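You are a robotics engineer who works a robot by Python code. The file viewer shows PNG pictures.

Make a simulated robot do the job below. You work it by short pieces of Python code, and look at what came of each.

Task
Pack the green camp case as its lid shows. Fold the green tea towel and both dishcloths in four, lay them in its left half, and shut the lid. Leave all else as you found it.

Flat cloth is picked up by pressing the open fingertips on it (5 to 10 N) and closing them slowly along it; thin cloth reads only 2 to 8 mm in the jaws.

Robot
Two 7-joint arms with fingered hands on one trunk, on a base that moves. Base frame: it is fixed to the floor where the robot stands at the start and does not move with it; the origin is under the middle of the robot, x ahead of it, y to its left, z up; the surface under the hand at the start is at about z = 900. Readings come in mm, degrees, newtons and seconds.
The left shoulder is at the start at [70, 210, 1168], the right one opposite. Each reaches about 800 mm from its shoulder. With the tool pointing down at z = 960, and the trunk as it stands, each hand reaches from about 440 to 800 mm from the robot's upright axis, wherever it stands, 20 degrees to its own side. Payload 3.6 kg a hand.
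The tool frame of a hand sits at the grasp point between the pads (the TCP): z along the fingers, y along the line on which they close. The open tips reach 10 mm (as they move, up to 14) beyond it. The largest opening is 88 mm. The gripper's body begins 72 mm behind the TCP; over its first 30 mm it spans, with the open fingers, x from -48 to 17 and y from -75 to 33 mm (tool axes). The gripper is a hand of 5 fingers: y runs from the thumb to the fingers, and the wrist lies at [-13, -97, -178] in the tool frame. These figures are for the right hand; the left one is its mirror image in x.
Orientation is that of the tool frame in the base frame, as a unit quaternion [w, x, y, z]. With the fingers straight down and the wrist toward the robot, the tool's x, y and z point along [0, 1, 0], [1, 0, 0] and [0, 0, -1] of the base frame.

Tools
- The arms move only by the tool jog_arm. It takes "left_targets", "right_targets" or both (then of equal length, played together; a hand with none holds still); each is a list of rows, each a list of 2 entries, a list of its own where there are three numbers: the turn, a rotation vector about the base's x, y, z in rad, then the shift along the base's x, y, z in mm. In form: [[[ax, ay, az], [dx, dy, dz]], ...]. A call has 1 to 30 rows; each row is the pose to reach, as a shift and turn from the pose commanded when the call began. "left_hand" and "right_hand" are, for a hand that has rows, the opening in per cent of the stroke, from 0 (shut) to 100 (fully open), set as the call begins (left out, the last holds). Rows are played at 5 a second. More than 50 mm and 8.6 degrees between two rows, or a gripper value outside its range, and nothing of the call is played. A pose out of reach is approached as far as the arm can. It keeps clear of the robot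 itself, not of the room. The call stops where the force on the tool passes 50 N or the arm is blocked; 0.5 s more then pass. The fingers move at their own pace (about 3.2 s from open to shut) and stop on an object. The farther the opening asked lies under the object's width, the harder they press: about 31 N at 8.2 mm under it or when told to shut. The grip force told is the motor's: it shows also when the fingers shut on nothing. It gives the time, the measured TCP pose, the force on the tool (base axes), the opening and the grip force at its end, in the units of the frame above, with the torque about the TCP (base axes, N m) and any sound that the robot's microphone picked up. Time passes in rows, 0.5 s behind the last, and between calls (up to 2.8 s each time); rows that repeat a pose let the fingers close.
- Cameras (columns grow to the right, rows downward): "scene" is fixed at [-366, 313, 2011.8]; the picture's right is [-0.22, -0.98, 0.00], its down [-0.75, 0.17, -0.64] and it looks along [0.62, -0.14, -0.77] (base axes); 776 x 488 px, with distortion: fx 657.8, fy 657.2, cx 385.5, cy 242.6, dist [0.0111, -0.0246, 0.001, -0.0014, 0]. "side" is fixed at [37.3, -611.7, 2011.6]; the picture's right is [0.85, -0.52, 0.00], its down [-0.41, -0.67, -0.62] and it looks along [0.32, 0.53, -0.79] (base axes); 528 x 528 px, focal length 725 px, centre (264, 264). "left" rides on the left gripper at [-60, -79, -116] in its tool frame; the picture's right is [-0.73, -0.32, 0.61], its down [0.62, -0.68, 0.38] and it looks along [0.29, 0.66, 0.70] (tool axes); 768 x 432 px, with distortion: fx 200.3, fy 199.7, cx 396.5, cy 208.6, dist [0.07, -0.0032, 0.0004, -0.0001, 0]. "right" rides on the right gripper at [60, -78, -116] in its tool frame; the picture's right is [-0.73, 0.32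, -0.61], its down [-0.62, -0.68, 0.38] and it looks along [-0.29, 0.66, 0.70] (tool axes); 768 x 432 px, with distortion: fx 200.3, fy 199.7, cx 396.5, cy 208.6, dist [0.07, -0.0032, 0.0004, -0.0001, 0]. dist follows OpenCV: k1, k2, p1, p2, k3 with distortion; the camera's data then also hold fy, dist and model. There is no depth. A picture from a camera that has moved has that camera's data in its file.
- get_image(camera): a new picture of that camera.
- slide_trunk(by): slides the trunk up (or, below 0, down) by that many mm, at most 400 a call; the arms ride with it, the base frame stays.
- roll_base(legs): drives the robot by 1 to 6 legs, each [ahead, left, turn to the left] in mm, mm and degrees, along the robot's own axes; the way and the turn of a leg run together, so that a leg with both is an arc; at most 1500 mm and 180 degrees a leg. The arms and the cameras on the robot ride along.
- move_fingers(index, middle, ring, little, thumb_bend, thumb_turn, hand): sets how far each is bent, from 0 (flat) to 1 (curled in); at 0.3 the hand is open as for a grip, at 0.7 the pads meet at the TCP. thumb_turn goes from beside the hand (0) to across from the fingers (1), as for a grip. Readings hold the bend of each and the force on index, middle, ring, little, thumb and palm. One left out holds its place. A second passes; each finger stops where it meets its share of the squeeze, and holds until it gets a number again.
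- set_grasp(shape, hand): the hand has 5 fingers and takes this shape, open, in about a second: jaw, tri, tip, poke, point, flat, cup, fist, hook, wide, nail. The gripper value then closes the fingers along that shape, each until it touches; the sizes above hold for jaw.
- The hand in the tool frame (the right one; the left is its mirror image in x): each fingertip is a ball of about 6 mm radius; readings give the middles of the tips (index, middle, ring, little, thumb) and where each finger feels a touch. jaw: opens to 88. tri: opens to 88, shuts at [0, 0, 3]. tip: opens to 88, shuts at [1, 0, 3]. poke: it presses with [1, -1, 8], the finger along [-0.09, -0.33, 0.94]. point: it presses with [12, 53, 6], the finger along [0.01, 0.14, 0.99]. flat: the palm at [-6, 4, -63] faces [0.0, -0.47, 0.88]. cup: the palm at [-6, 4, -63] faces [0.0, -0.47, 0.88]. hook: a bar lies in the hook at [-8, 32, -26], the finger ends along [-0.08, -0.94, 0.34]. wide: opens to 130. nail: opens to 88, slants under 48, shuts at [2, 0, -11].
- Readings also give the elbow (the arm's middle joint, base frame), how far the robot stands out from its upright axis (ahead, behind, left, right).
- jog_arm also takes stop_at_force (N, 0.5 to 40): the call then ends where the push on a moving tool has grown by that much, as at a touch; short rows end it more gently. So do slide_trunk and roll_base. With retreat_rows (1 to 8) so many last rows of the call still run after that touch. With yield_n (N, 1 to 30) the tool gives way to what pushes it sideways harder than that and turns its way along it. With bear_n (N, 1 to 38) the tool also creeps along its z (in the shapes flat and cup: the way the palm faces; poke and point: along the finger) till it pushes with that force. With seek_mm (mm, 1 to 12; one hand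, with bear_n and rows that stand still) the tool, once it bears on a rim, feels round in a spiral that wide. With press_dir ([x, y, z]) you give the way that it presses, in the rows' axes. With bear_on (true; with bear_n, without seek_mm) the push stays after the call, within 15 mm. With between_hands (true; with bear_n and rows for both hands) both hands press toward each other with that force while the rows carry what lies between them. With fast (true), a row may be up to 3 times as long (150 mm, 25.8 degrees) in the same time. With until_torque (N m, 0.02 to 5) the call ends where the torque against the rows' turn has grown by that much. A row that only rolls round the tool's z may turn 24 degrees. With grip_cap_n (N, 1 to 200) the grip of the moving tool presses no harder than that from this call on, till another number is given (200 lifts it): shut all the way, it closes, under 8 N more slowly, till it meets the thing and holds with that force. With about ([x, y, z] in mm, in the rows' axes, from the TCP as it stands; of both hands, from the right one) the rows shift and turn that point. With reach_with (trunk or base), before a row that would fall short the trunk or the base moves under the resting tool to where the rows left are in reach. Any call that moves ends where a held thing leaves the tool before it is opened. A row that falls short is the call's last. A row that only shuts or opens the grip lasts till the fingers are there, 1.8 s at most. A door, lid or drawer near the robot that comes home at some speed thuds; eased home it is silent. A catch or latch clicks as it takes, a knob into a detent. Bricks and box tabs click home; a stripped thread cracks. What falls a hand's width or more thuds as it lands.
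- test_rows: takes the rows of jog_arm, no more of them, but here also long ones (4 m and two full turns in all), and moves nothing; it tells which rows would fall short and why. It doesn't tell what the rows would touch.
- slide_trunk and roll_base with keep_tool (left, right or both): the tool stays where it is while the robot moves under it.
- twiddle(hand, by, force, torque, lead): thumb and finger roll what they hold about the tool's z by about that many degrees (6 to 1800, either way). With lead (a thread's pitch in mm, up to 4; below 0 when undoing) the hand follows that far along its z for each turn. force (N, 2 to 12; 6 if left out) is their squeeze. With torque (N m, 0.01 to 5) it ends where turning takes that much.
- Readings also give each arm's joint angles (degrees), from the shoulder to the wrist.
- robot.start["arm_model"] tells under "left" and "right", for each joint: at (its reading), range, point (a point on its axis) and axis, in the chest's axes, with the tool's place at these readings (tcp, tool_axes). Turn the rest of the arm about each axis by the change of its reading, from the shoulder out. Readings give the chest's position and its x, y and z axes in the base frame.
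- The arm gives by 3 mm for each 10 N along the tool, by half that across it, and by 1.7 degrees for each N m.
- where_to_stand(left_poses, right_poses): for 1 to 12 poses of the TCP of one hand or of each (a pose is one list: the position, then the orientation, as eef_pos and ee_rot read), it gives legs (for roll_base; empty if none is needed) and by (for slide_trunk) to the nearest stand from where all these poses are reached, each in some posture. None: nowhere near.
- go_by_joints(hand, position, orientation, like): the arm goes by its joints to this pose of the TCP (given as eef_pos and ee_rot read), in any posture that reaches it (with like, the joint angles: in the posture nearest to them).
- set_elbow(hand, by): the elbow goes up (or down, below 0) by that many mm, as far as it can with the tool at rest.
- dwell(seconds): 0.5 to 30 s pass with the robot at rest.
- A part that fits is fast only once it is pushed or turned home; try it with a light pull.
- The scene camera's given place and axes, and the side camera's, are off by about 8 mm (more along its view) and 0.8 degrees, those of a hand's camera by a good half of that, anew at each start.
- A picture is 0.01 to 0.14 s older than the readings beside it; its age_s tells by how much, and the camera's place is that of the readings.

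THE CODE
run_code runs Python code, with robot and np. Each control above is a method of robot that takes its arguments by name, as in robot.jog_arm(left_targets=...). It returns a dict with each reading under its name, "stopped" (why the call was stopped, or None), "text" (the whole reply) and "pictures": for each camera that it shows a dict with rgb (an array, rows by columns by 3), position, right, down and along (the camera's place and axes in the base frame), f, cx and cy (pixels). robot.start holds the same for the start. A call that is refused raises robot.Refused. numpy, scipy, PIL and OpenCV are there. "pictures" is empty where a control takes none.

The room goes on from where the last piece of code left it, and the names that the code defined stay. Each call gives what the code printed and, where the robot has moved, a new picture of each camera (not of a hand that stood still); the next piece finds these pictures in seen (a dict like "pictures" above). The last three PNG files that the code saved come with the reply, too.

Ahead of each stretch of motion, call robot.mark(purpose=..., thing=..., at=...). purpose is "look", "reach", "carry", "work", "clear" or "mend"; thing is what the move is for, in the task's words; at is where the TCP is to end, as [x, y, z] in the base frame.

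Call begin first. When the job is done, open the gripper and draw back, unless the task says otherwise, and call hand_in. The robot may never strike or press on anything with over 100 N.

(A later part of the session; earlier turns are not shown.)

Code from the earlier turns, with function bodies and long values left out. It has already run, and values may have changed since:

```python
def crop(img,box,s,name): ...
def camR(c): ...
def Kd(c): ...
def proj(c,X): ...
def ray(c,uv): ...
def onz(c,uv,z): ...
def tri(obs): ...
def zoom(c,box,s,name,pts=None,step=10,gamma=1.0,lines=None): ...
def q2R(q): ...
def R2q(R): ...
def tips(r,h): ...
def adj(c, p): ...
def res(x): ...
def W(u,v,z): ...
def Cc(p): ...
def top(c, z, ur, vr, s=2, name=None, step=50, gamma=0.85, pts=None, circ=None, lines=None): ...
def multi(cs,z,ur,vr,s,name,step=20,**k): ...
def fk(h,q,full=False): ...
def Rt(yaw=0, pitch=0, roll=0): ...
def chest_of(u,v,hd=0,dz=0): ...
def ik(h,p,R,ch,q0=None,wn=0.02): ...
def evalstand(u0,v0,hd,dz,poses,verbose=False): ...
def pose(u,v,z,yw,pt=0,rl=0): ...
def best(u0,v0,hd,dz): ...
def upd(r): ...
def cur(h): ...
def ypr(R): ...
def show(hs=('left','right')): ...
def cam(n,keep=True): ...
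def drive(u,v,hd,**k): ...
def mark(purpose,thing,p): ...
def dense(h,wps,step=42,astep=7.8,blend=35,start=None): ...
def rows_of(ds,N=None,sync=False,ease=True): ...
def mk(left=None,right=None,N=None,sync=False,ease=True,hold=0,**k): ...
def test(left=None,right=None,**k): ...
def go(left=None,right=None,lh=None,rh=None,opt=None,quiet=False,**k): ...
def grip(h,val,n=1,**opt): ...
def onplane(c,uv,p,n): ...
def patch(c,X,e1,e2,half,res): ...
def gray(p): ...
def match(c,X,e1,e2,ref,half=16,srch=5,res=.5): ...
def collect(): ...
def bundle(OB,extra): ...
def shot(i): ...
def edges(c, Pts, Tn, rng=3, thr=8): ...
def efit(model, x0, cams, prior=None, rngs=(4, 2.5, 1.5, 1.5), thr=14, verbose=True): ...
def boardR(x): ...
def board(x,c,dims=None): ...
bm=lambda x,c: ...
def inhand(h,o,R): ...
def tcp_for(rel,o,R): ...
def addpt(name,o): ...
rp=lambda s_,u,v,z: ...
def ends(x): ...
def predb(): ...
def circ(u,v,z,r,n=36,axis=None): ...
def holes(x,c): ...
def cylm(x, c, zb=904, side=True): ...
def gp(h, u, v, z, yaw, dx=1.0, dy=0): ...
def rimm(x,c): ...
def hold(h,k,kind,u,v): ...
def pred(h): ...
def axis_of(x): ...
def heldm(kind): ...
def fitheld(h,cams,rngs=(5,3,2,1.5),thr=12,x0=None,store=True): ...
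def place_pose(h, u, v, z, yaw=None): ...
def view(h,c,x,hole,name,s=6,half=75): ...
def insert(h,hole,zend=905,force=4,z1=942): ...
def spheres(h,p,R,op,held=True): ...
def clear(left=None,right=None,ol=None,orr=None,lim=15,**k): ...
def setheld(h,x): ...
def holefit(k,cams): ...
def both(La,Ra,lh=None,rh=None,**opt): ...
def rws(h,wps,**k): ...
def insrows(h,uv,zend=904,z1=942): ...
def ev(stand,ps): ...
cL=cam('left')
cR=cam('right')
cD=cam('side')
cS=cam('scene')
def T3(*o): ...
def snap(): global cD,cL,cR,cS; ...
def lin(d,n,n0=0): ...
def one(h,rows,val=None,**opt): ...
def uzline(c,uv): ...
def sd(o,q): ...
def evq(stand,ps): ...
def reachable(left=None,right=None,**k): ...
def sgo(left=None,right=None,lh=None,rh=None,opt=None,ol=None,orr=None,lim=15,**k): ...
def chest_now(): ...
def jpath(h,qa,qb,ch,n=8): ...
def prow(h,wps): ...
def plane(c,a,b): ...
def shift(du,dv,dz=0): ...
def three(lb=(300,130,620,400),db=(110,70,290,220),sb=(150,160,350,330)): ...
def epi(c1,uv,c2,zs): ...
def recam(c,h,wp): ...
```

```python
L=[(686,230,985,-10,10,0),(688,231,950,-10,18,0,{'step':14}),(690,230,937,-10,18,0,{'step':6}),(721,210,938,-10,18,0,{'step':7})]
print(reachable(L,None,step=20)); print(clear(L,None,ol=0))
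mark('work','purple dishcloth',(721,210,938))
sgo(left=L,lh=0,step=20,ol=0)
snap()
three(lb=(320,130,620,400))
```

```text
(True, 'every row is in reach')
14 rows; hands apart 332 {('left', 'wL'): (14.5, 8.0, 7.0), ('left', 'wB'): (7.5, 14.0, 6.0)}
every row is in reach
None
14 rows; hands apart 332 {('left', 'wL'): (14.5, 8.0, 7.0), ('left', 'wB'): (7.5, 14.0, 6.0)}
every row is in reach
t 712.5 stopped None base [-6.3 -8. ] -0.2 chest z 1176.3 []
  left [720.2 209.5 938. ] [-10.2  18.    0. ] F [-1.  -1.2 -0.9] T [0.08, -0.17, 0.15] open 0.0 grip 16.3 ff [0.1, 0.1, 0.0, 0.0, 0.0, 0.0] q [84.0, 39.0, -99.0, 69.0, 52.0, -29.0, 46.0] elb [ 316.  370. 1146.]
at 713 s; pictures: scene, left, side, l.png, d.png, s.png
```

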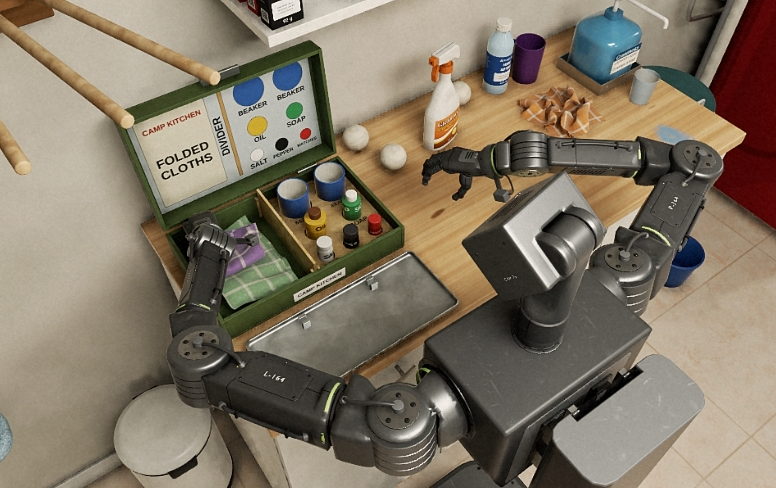

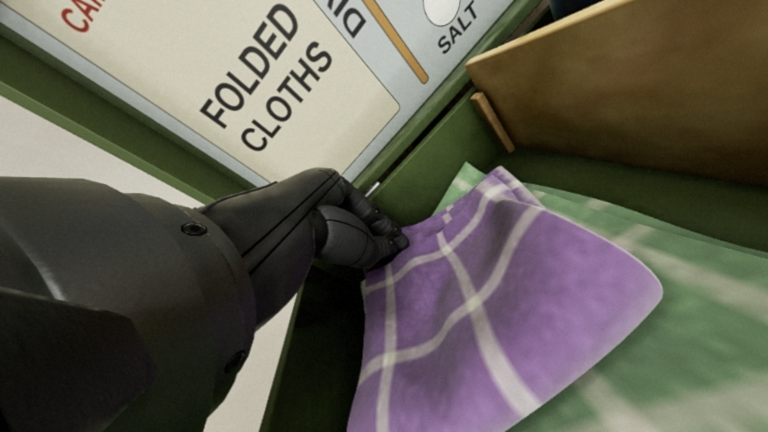

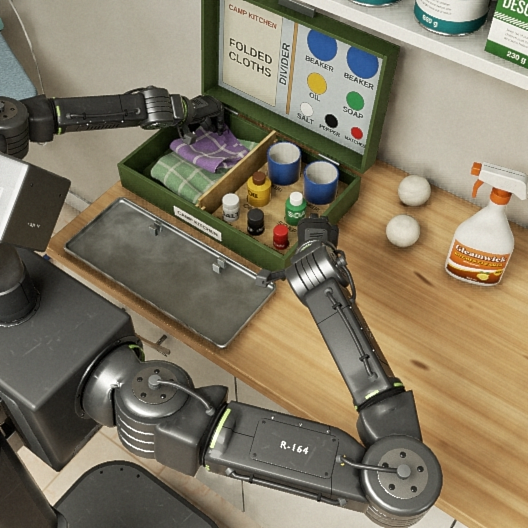

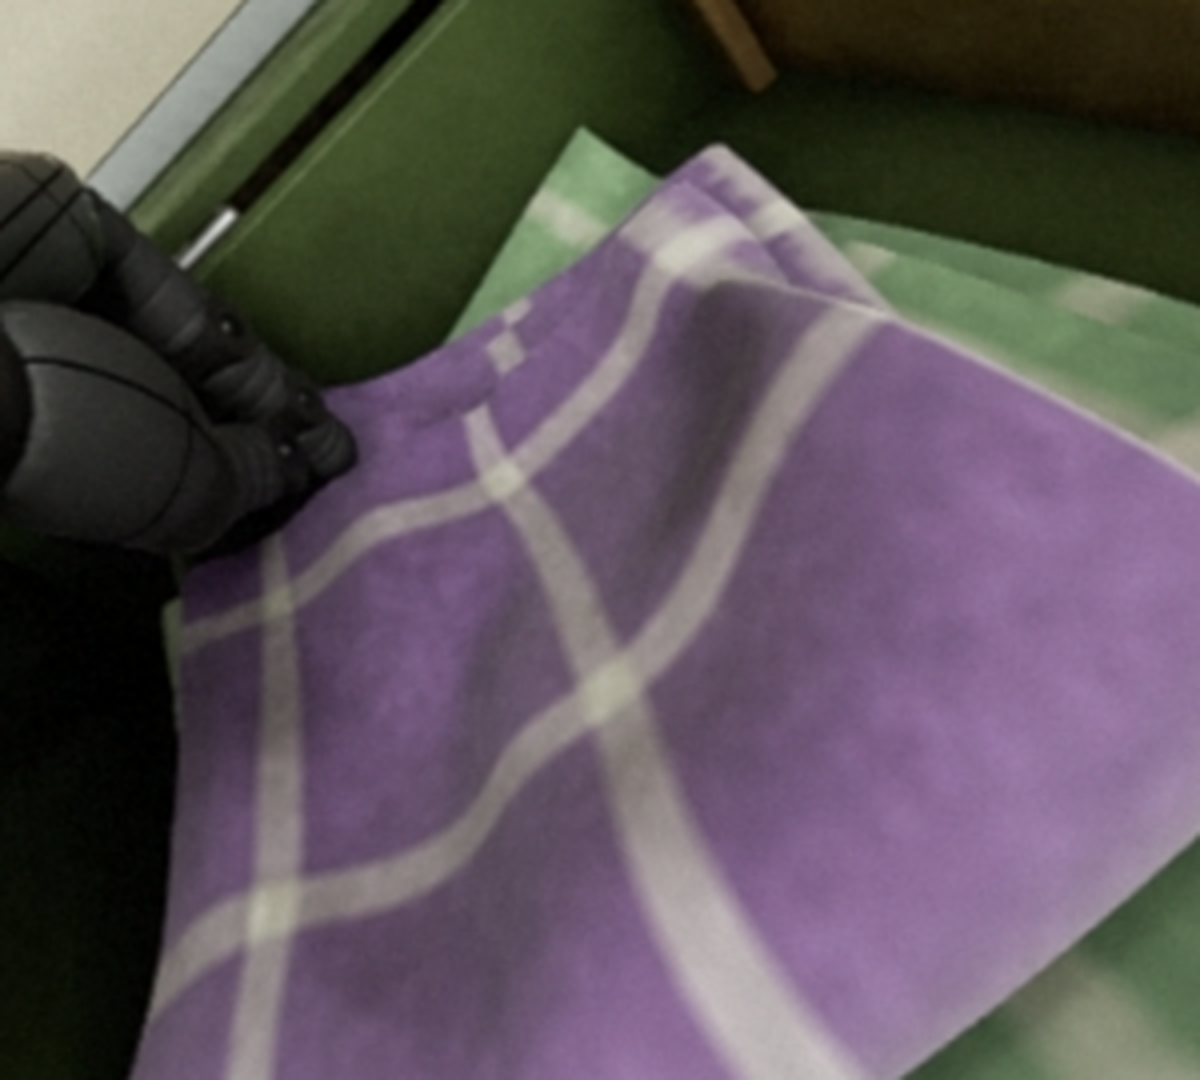

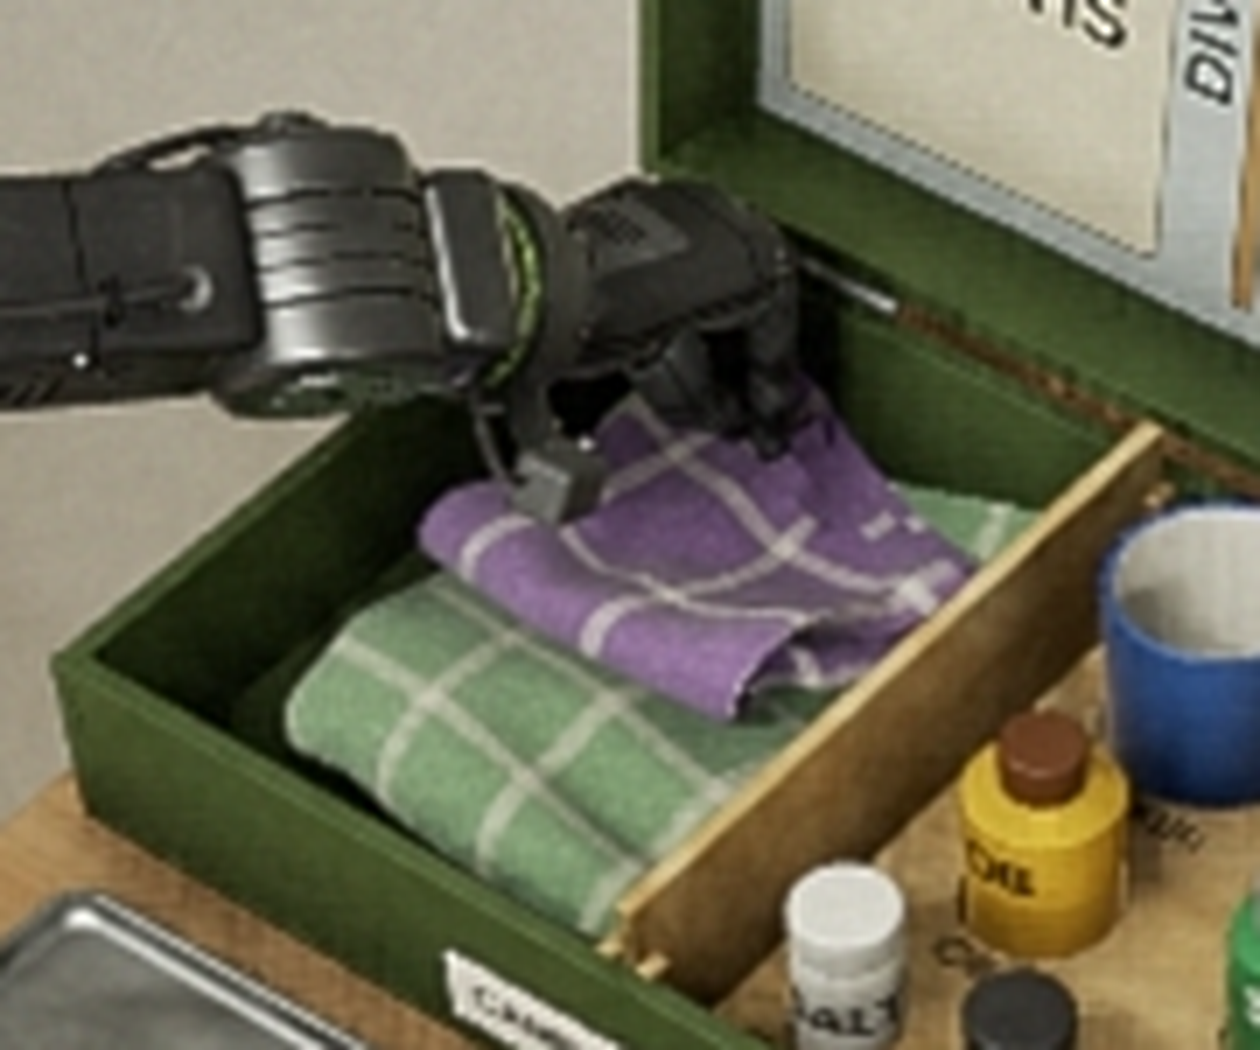

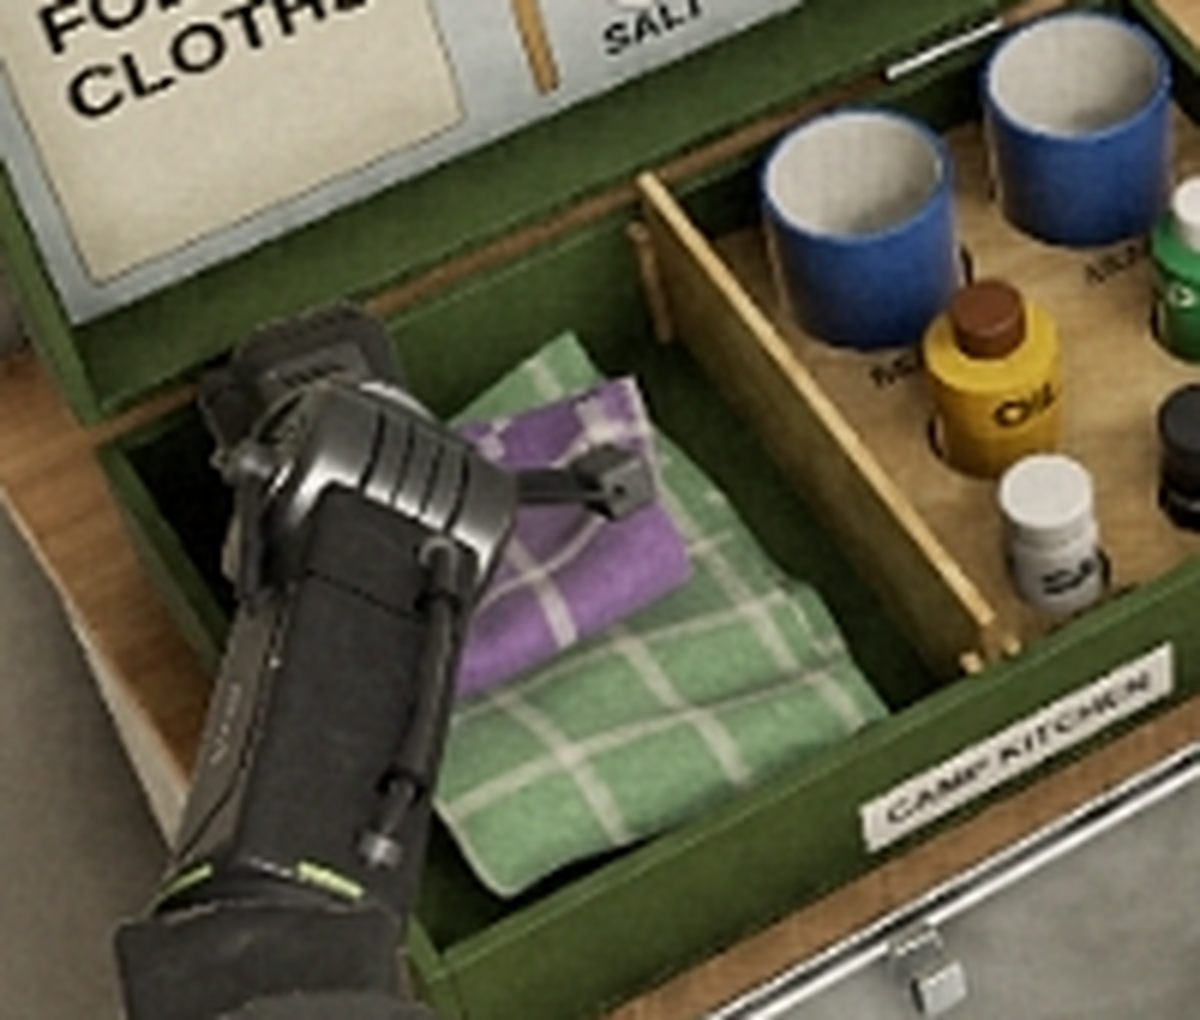

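```python
L=[(716,212,955,-10,18,0),(694,229,956,-10,18,0),(693,229,932.5,-10,18,0,{'step':7}),(719,212,933,-10,18,0,{'step':6})]
mark('work','purple dishcloth',(719,212,933))
sgo(left=L,step=16,ol=0)
snap()
three(lb=(320,130,620,400))
```

```text
12 rows; hands apart 331 {('left', 'wB'): (8.0, 12.0, 6.0), ('left', 'wL'): (13.5, 6.0, 7.0)}
every row is in reach
t 716.0 stopped None base [-6.3 -8. ] -0.2 chest z 1176.5 []
  left [719.2 211.8 933.6] [-10.2  18.    0. ] F [-0.4 -0.7 -0.7] T [0.04, -0.1, 0.1] open 0.0 grip 16.3 ff [0.0, 0.0, 0.0, 0.0, 0.0, 0.0] q [84.0, 39.0, -99.0, 69.0, 52.0, -28.0, 47.0] elb [ 316.  371. 1145.]
at 716 s; pictures: scene, left, side, l.png, d.png, s.png
```

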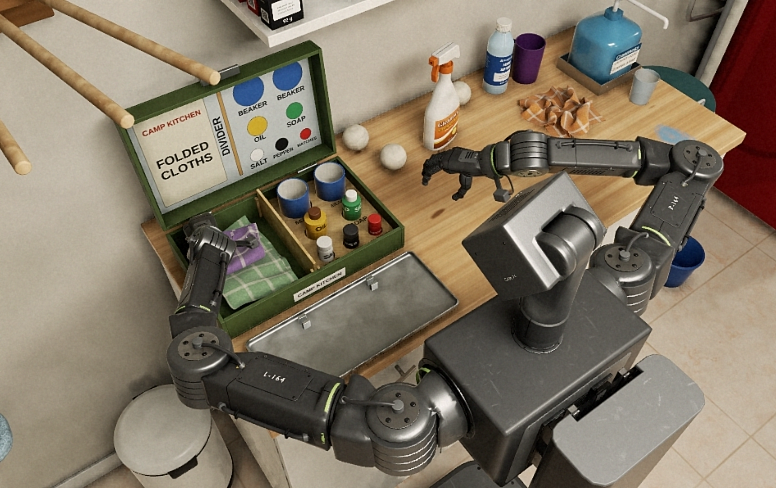

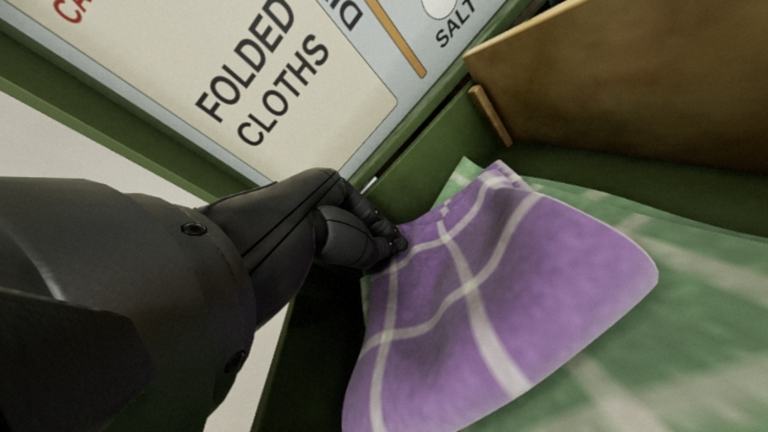

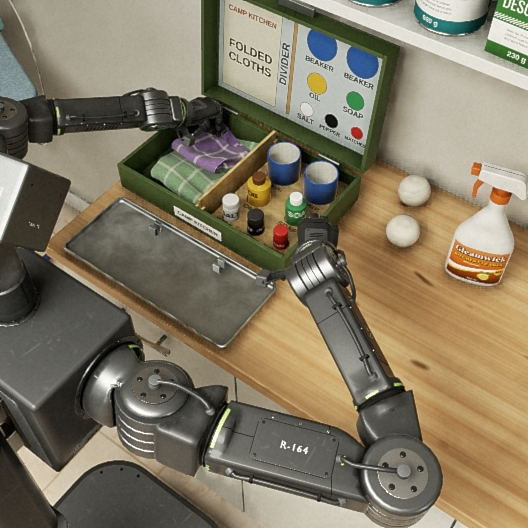

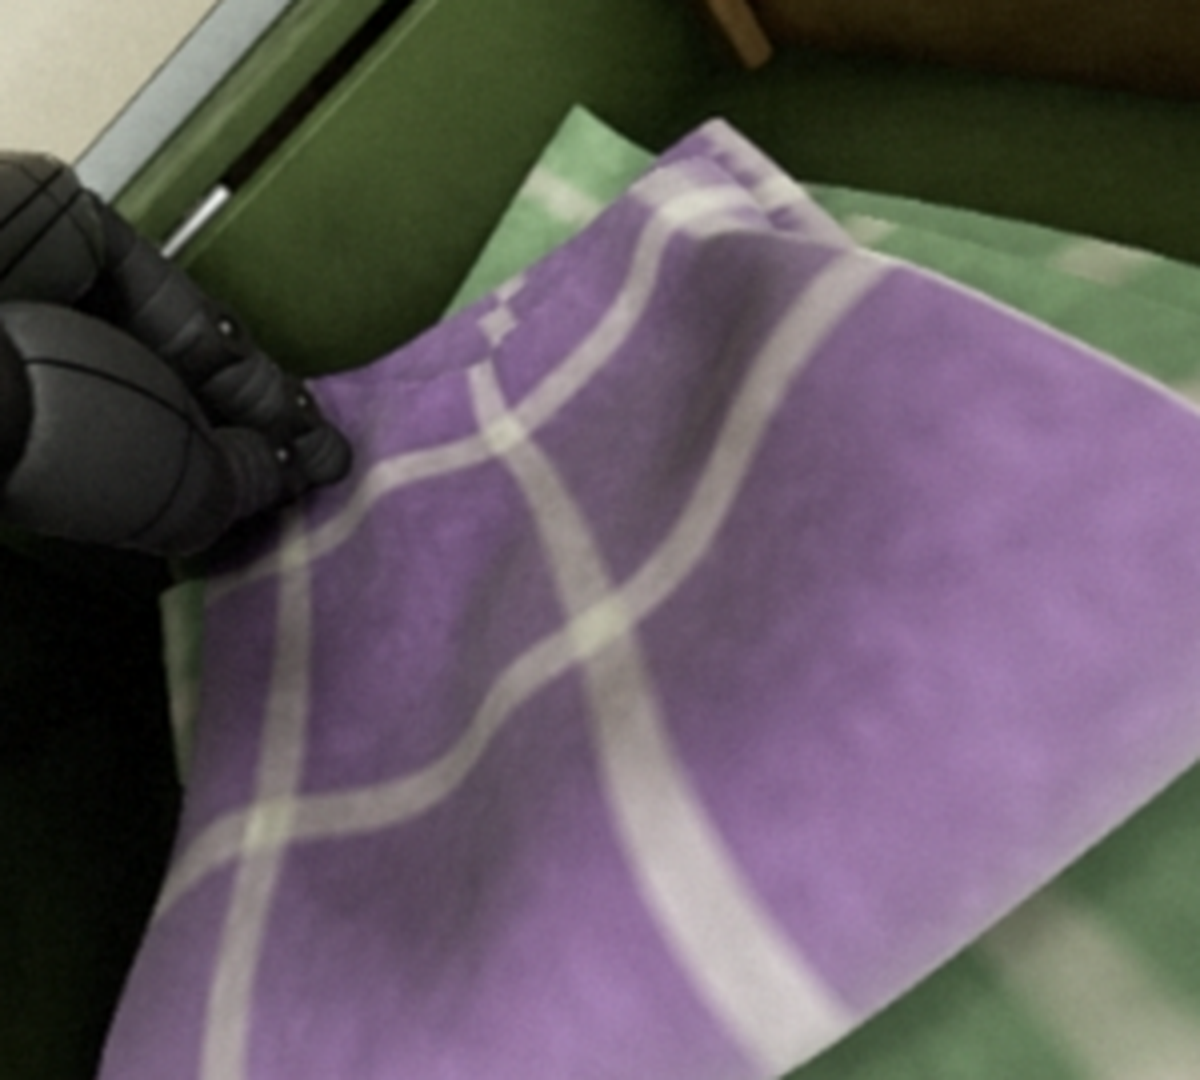

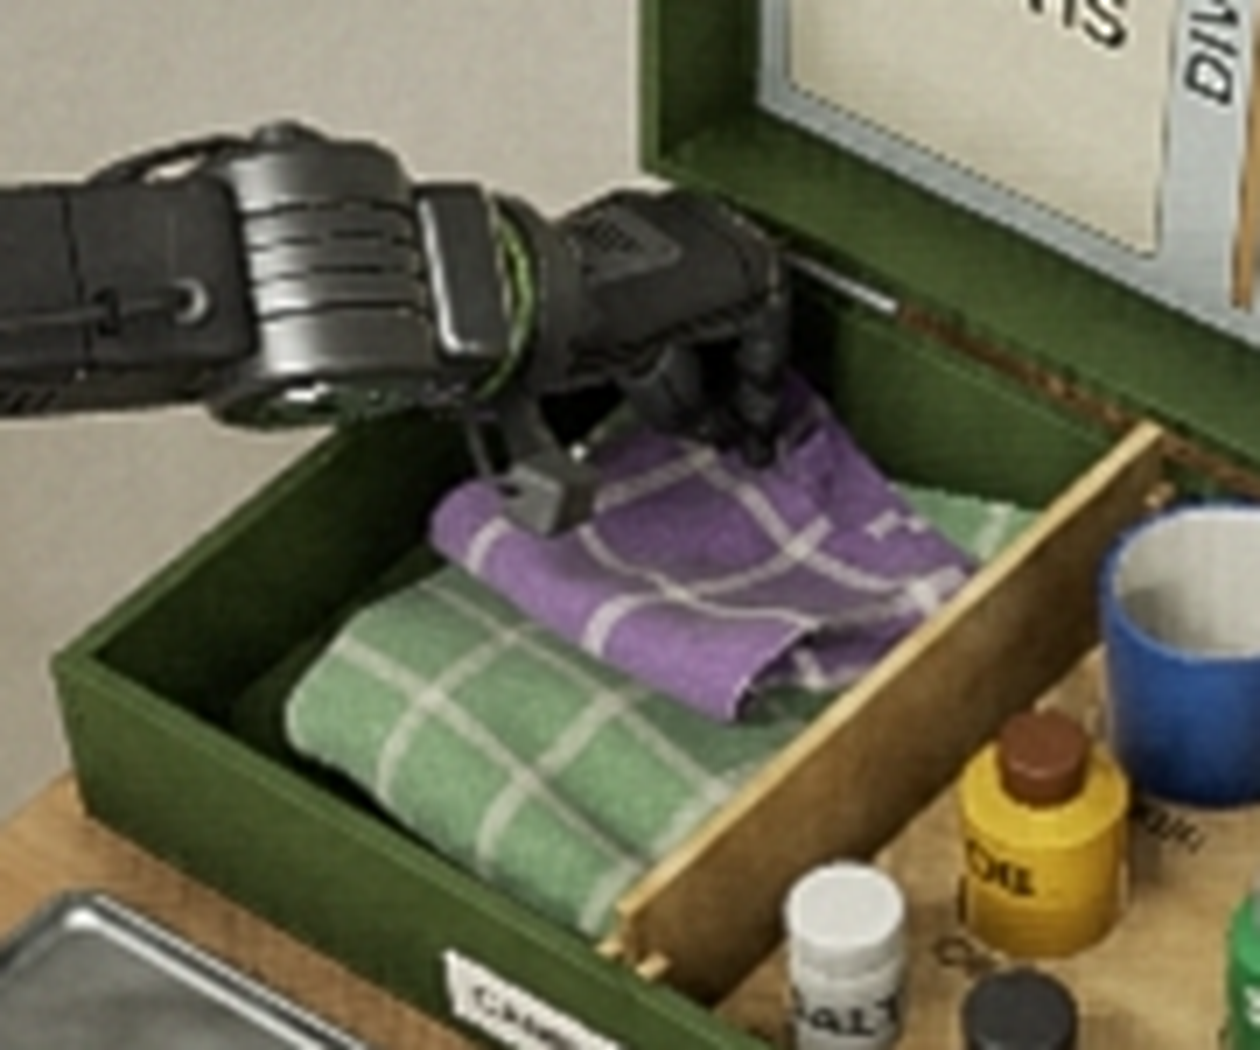

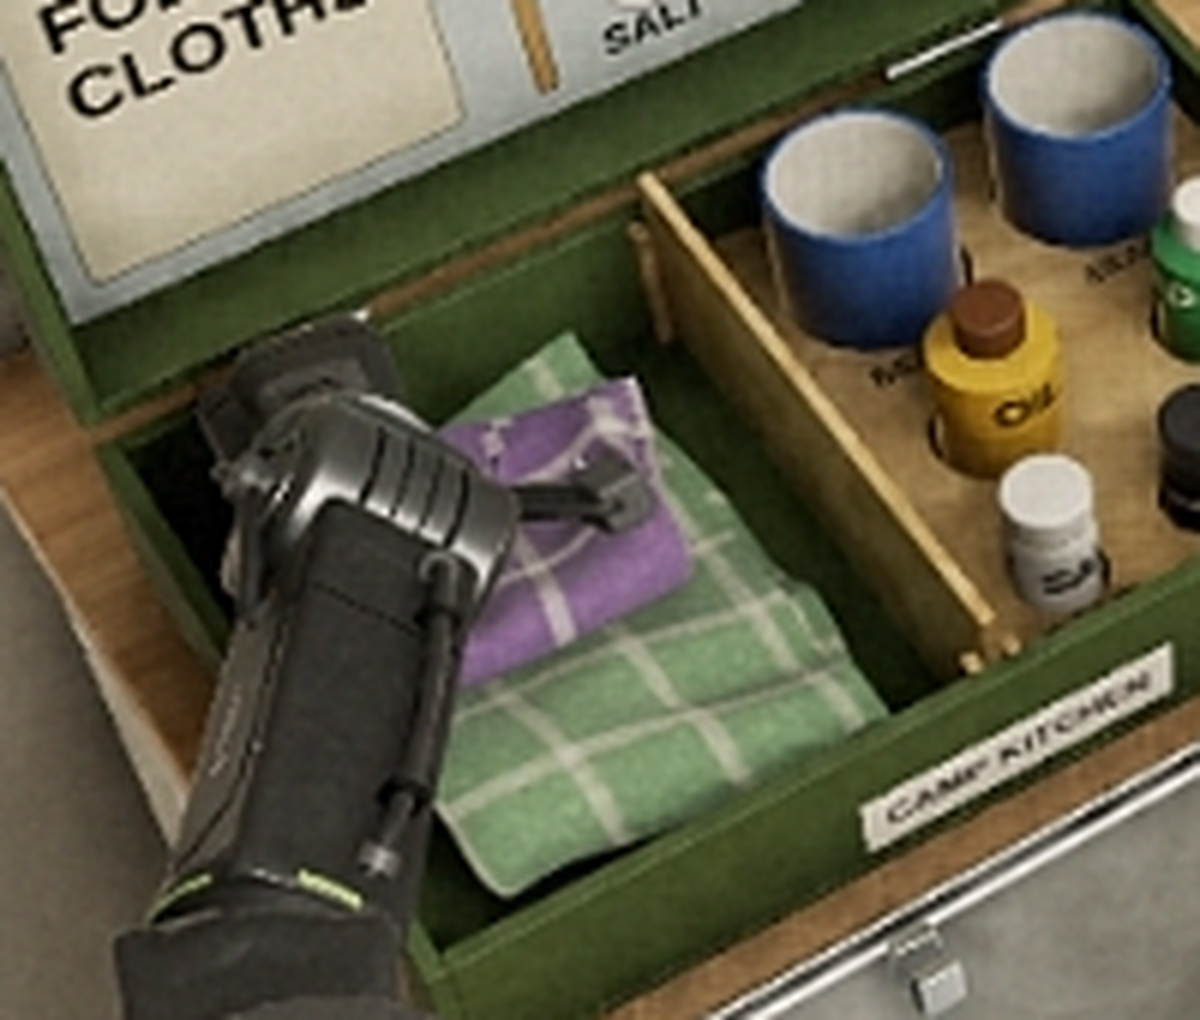

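```python
L=[(715,214,950,-10,18,0),(694,227,952,-10,18,0),(693,227,929.5,-10,18,0,{'step':7}),(719,211,930.5,-10,18,0,{'step':6}),(718,211,948,-10,18,0,{'step':8}),(670,215,1040,-6,10,0,{'step':28})]
mark('work','purple dishcloth',(670,215,1040))
sgo(left=L,step=16,ol=0)
snap()
three(lb=(340,100,620,350))
```

```text
17 rows; hands apart 316 {('left', 'wB'): (7.8, 0.0, 6.0), ('left', 'wL'): (14.0, 5.0, 7.0)}
every row is in reach
t 721.2 stopped None base [-6.3 -8. ] -0.2 chest z 1175.9 []
  left [ 671.1  215.  1039.5] [-5.8  9.9  0.1] F [-0.1 -0.5 -0.8] T [0.05, -0.1, 0.02] open 0.0 grip 3.1 ff [0.0, 0.0, 0.0, 0.0, 0.0, 0.1] q [99.0, 45.0, -100.0, 84.0, 66.0, -50.0, 44.0] elb [ 296.  397. 1208.]
at 721 s; pictures: scene, left, side, l.png, d.png, s.png
```

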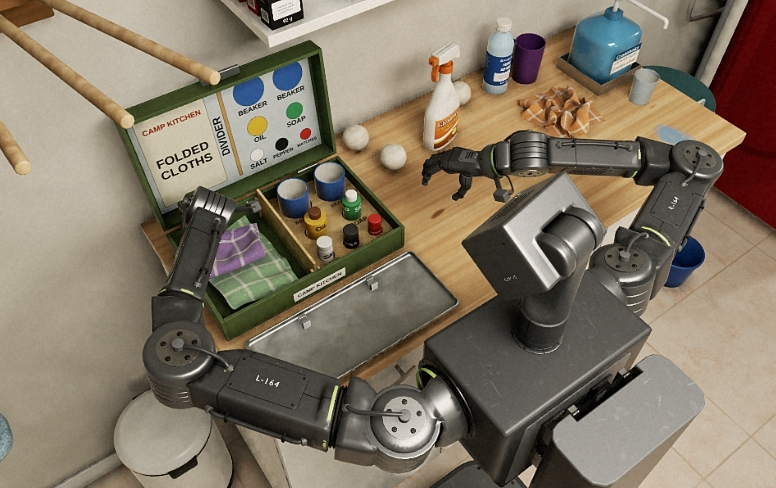

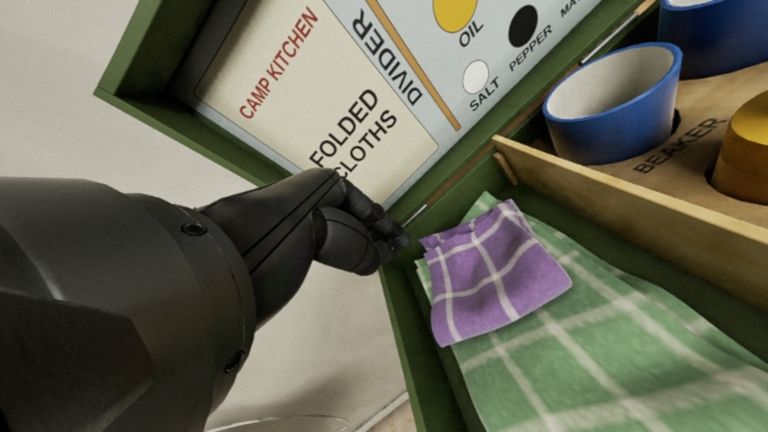

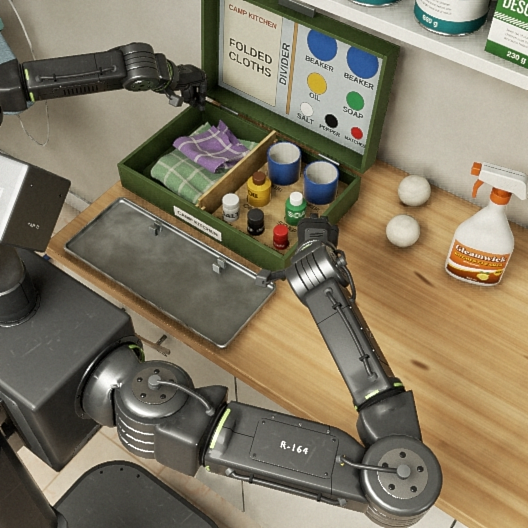

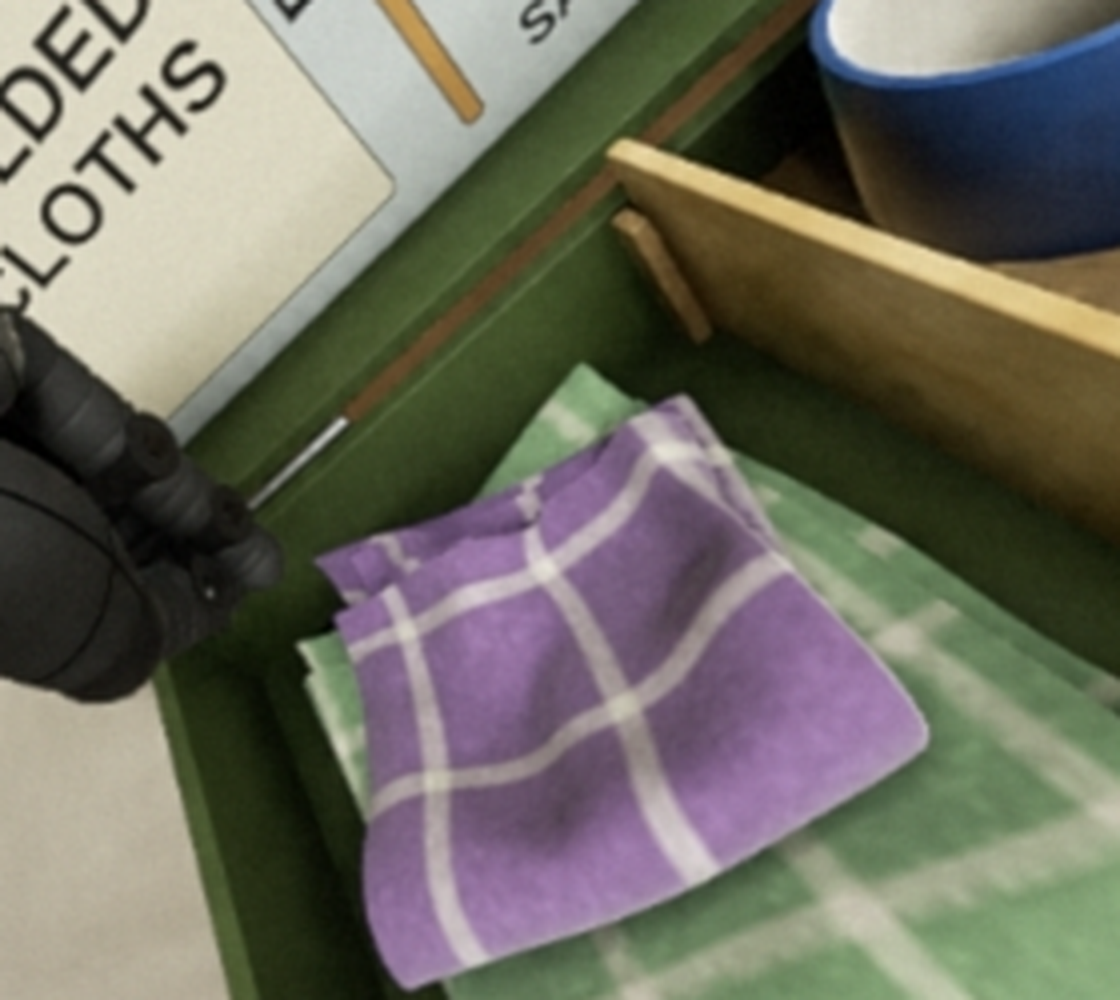

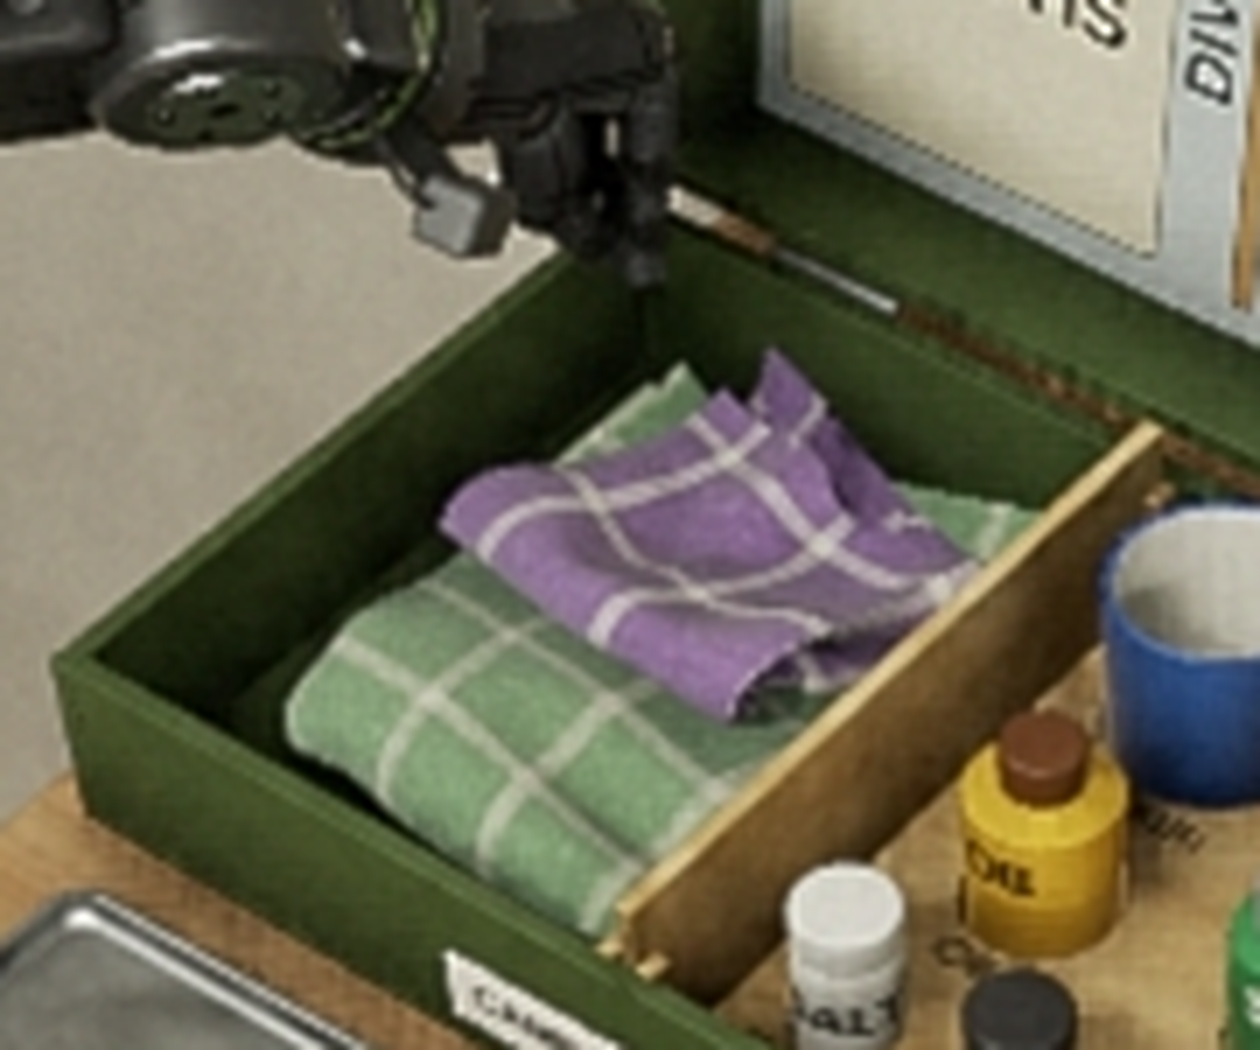

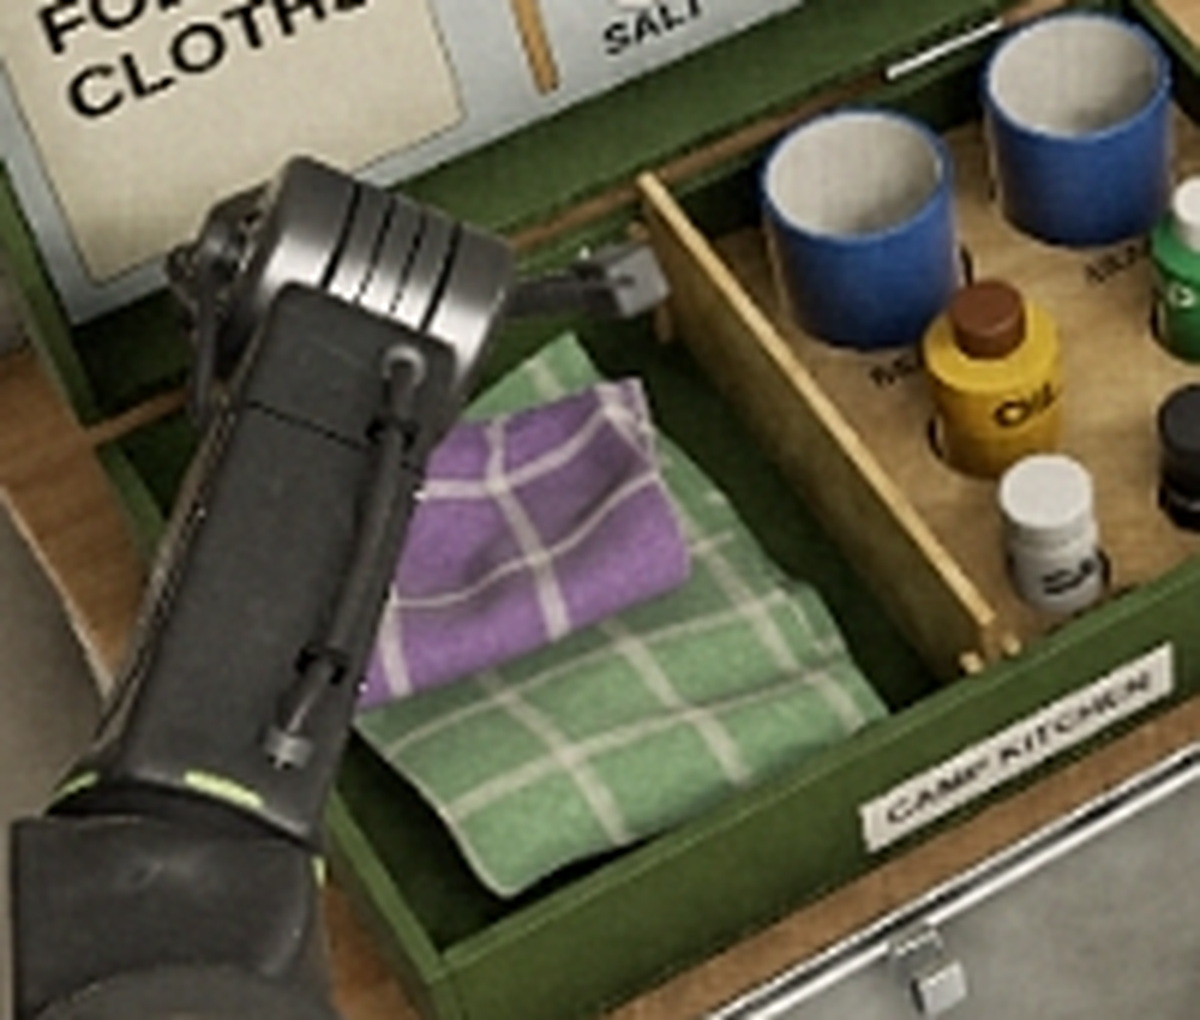

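```python
T3((cL,(419,239.5)),(cD,(220.3,119.7))); T3((cL,(423.7,253.5)),(cD,(213.5,125.7)))
zoom(cS,(500,70,620,150),11,'/tmp/s.png',step=5)
multi([cS],903,(480,760),(-850,-580),4,'/tmp/m.png',step=20)
print(cR['position'])
```

```text
[755.2 230.4 934.1] [0.3, 0.2]
[740.  238.5 923.1] [0.1, 0.1]
[ 378.8  -60.8 1151.4]
at 721 s; pictures: s.png, m.png
```

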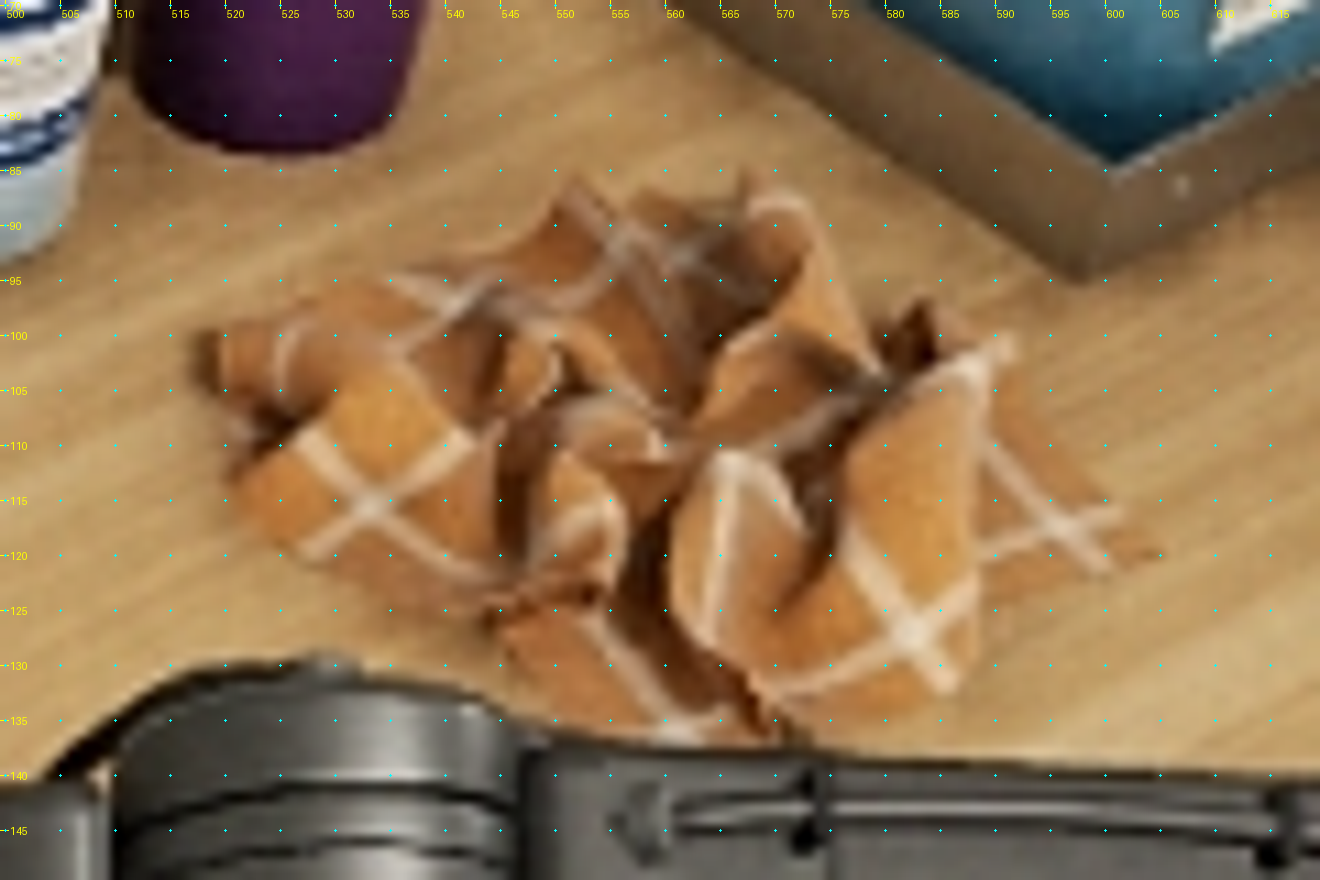

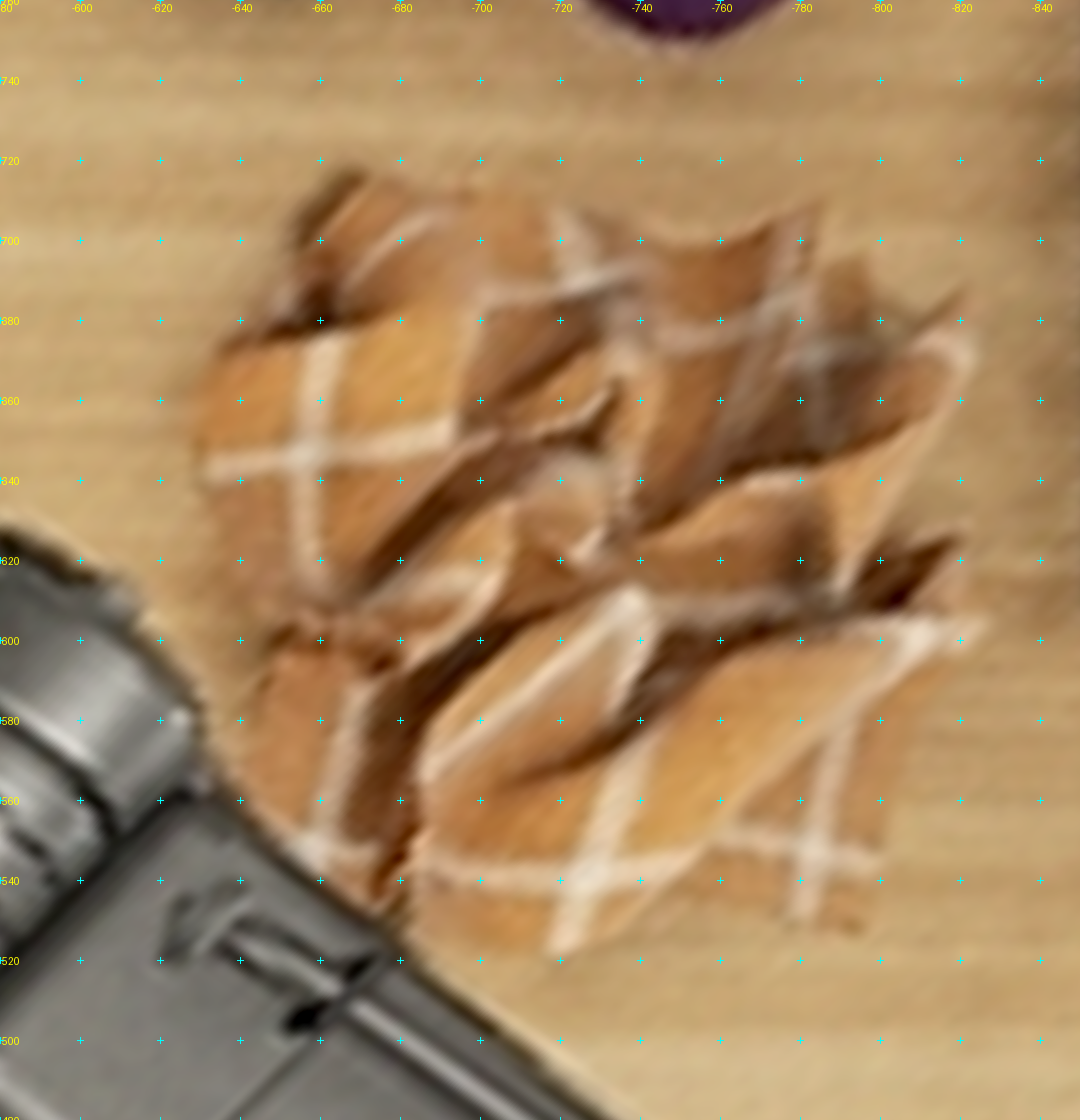

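```python
print(Cc(onz(cS,[(712,185),(776,230),(680,285),(745,150)],0)))
print(Cc(onz(cS,[(745,133),(660,133),(690,143)],901.5)))
print(Cc(onz(cS,[(683,250)],200)))
for bu in (-160,-180,-197):
    print('base',bu)
    ev((bu,-712,0,11),[('left','pinch',552,-648,912,-18,0,0),('right','pinch',545,-782,912,18,0,0),
      ('left','hang',500,-600,1190,-10,15,0),('right','hang',500,-815,1190,10,15,0),
      ('left','turn',330,-590,1000,-10,25,0),('right','turn',330,-805,1000,10,25,0),
      ('left','end',470,-590,930,-10,-24,0),('right','end',470,-805,930,10,-24,0),
      ('right','rot0',420,-697,912,90,1,0),('right','rot1',366,-620,912,-2,1,0),('left','flat',275,-620,920,-10,88,0)])
```

```text
[[  581.6 -1846.      0. ]
 [  272.6 -1845.8     0. ]
 [  319.3 -1309.6     0. ]
 [  634.4 -2150.      0. ]]
[[  288.6 -1047.8   901.5]
 [  412.8  -871.9   901.5]
 [  344.9  -903.2   901.5]]
[[  358.1 -1268.4   200. ]]
base -160
(-160, -712, 0, 11) l.pinch:29 r.pinch:28 l.hang:21 r.hang:21 l.turn:7 r.turn:6 l.end:14 r.end:13 r.rot0:19 r.rot1:12 l.flat:17
base -180
(-180, -712, 0, 11) l.pinch:27 r.pinch:30 l.hang:22 r.hang:22 l.turn:11 r.turn:8 l.end:12 r.end:12 r.rot0:17 r.rot1:13 l.flat:17
base -197
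(-197, -712, 0, 11) l.pinch:X13 r.pinch:9 l.hang:22 r.hang:22 l.turn:13 r.turn:10 l.end:11 r.end:10 r.rot0:14 r.rot1:13 l.flat:18
at 721 s; pictures: none, as the robot has not moved
```

```python
mark('reach','orange dishcloth',(416,-610,1060))
sgo(left=[(635,170,1060,-10,8,0),(590,100,1060,-16,5,0)],right=[(515,-150,1068,26,13,0),(575,-110,1060,18,5,0)],lh=43,rh=43,step=40,sync=True)
drive(-180,-712,0)
snap()
multi([cS,cL,cR],903,(490,730),(-850,-580),3,'/tmp/m.png',step=20)
```

```text
6 rows; hands apart 104 {}
every row is in reach
t 723.0 stopped None base [-6.3 -8. ] -0.2 chest z 1178.6 []
  left [ 589.6  100.2 1059.7] [-16.2   5.3  -0.1] F [-0.3 -0.1 -0.1] T [0.02, -0.02, 0.02] open 36.7 grip 0.0 ff [0.0, 0.0, 0.1, 0.0, 0.0, 0.0] q [103.0, 41.0, -98.0, 101.0, 67.0, -60.0, 52.0] elb [ 307.  379. 1230.]
  right [ 574.4 -109.6 1060.8] [18.1  5.   0.1] F [ 0.  -0.2  0.2] T [0.01, -0.01, 0.01] open 37.4 grip 0.0 ff [0.0, 0.0, 0.1, 0.1, 0.1, 0.1] q [88.0, 40.0, -78.0, 103.0, 61.0, -70.0, 47.0] elb [ 310. -397. 1177.]
at 727 s; pictures: scene, right, left, side
```

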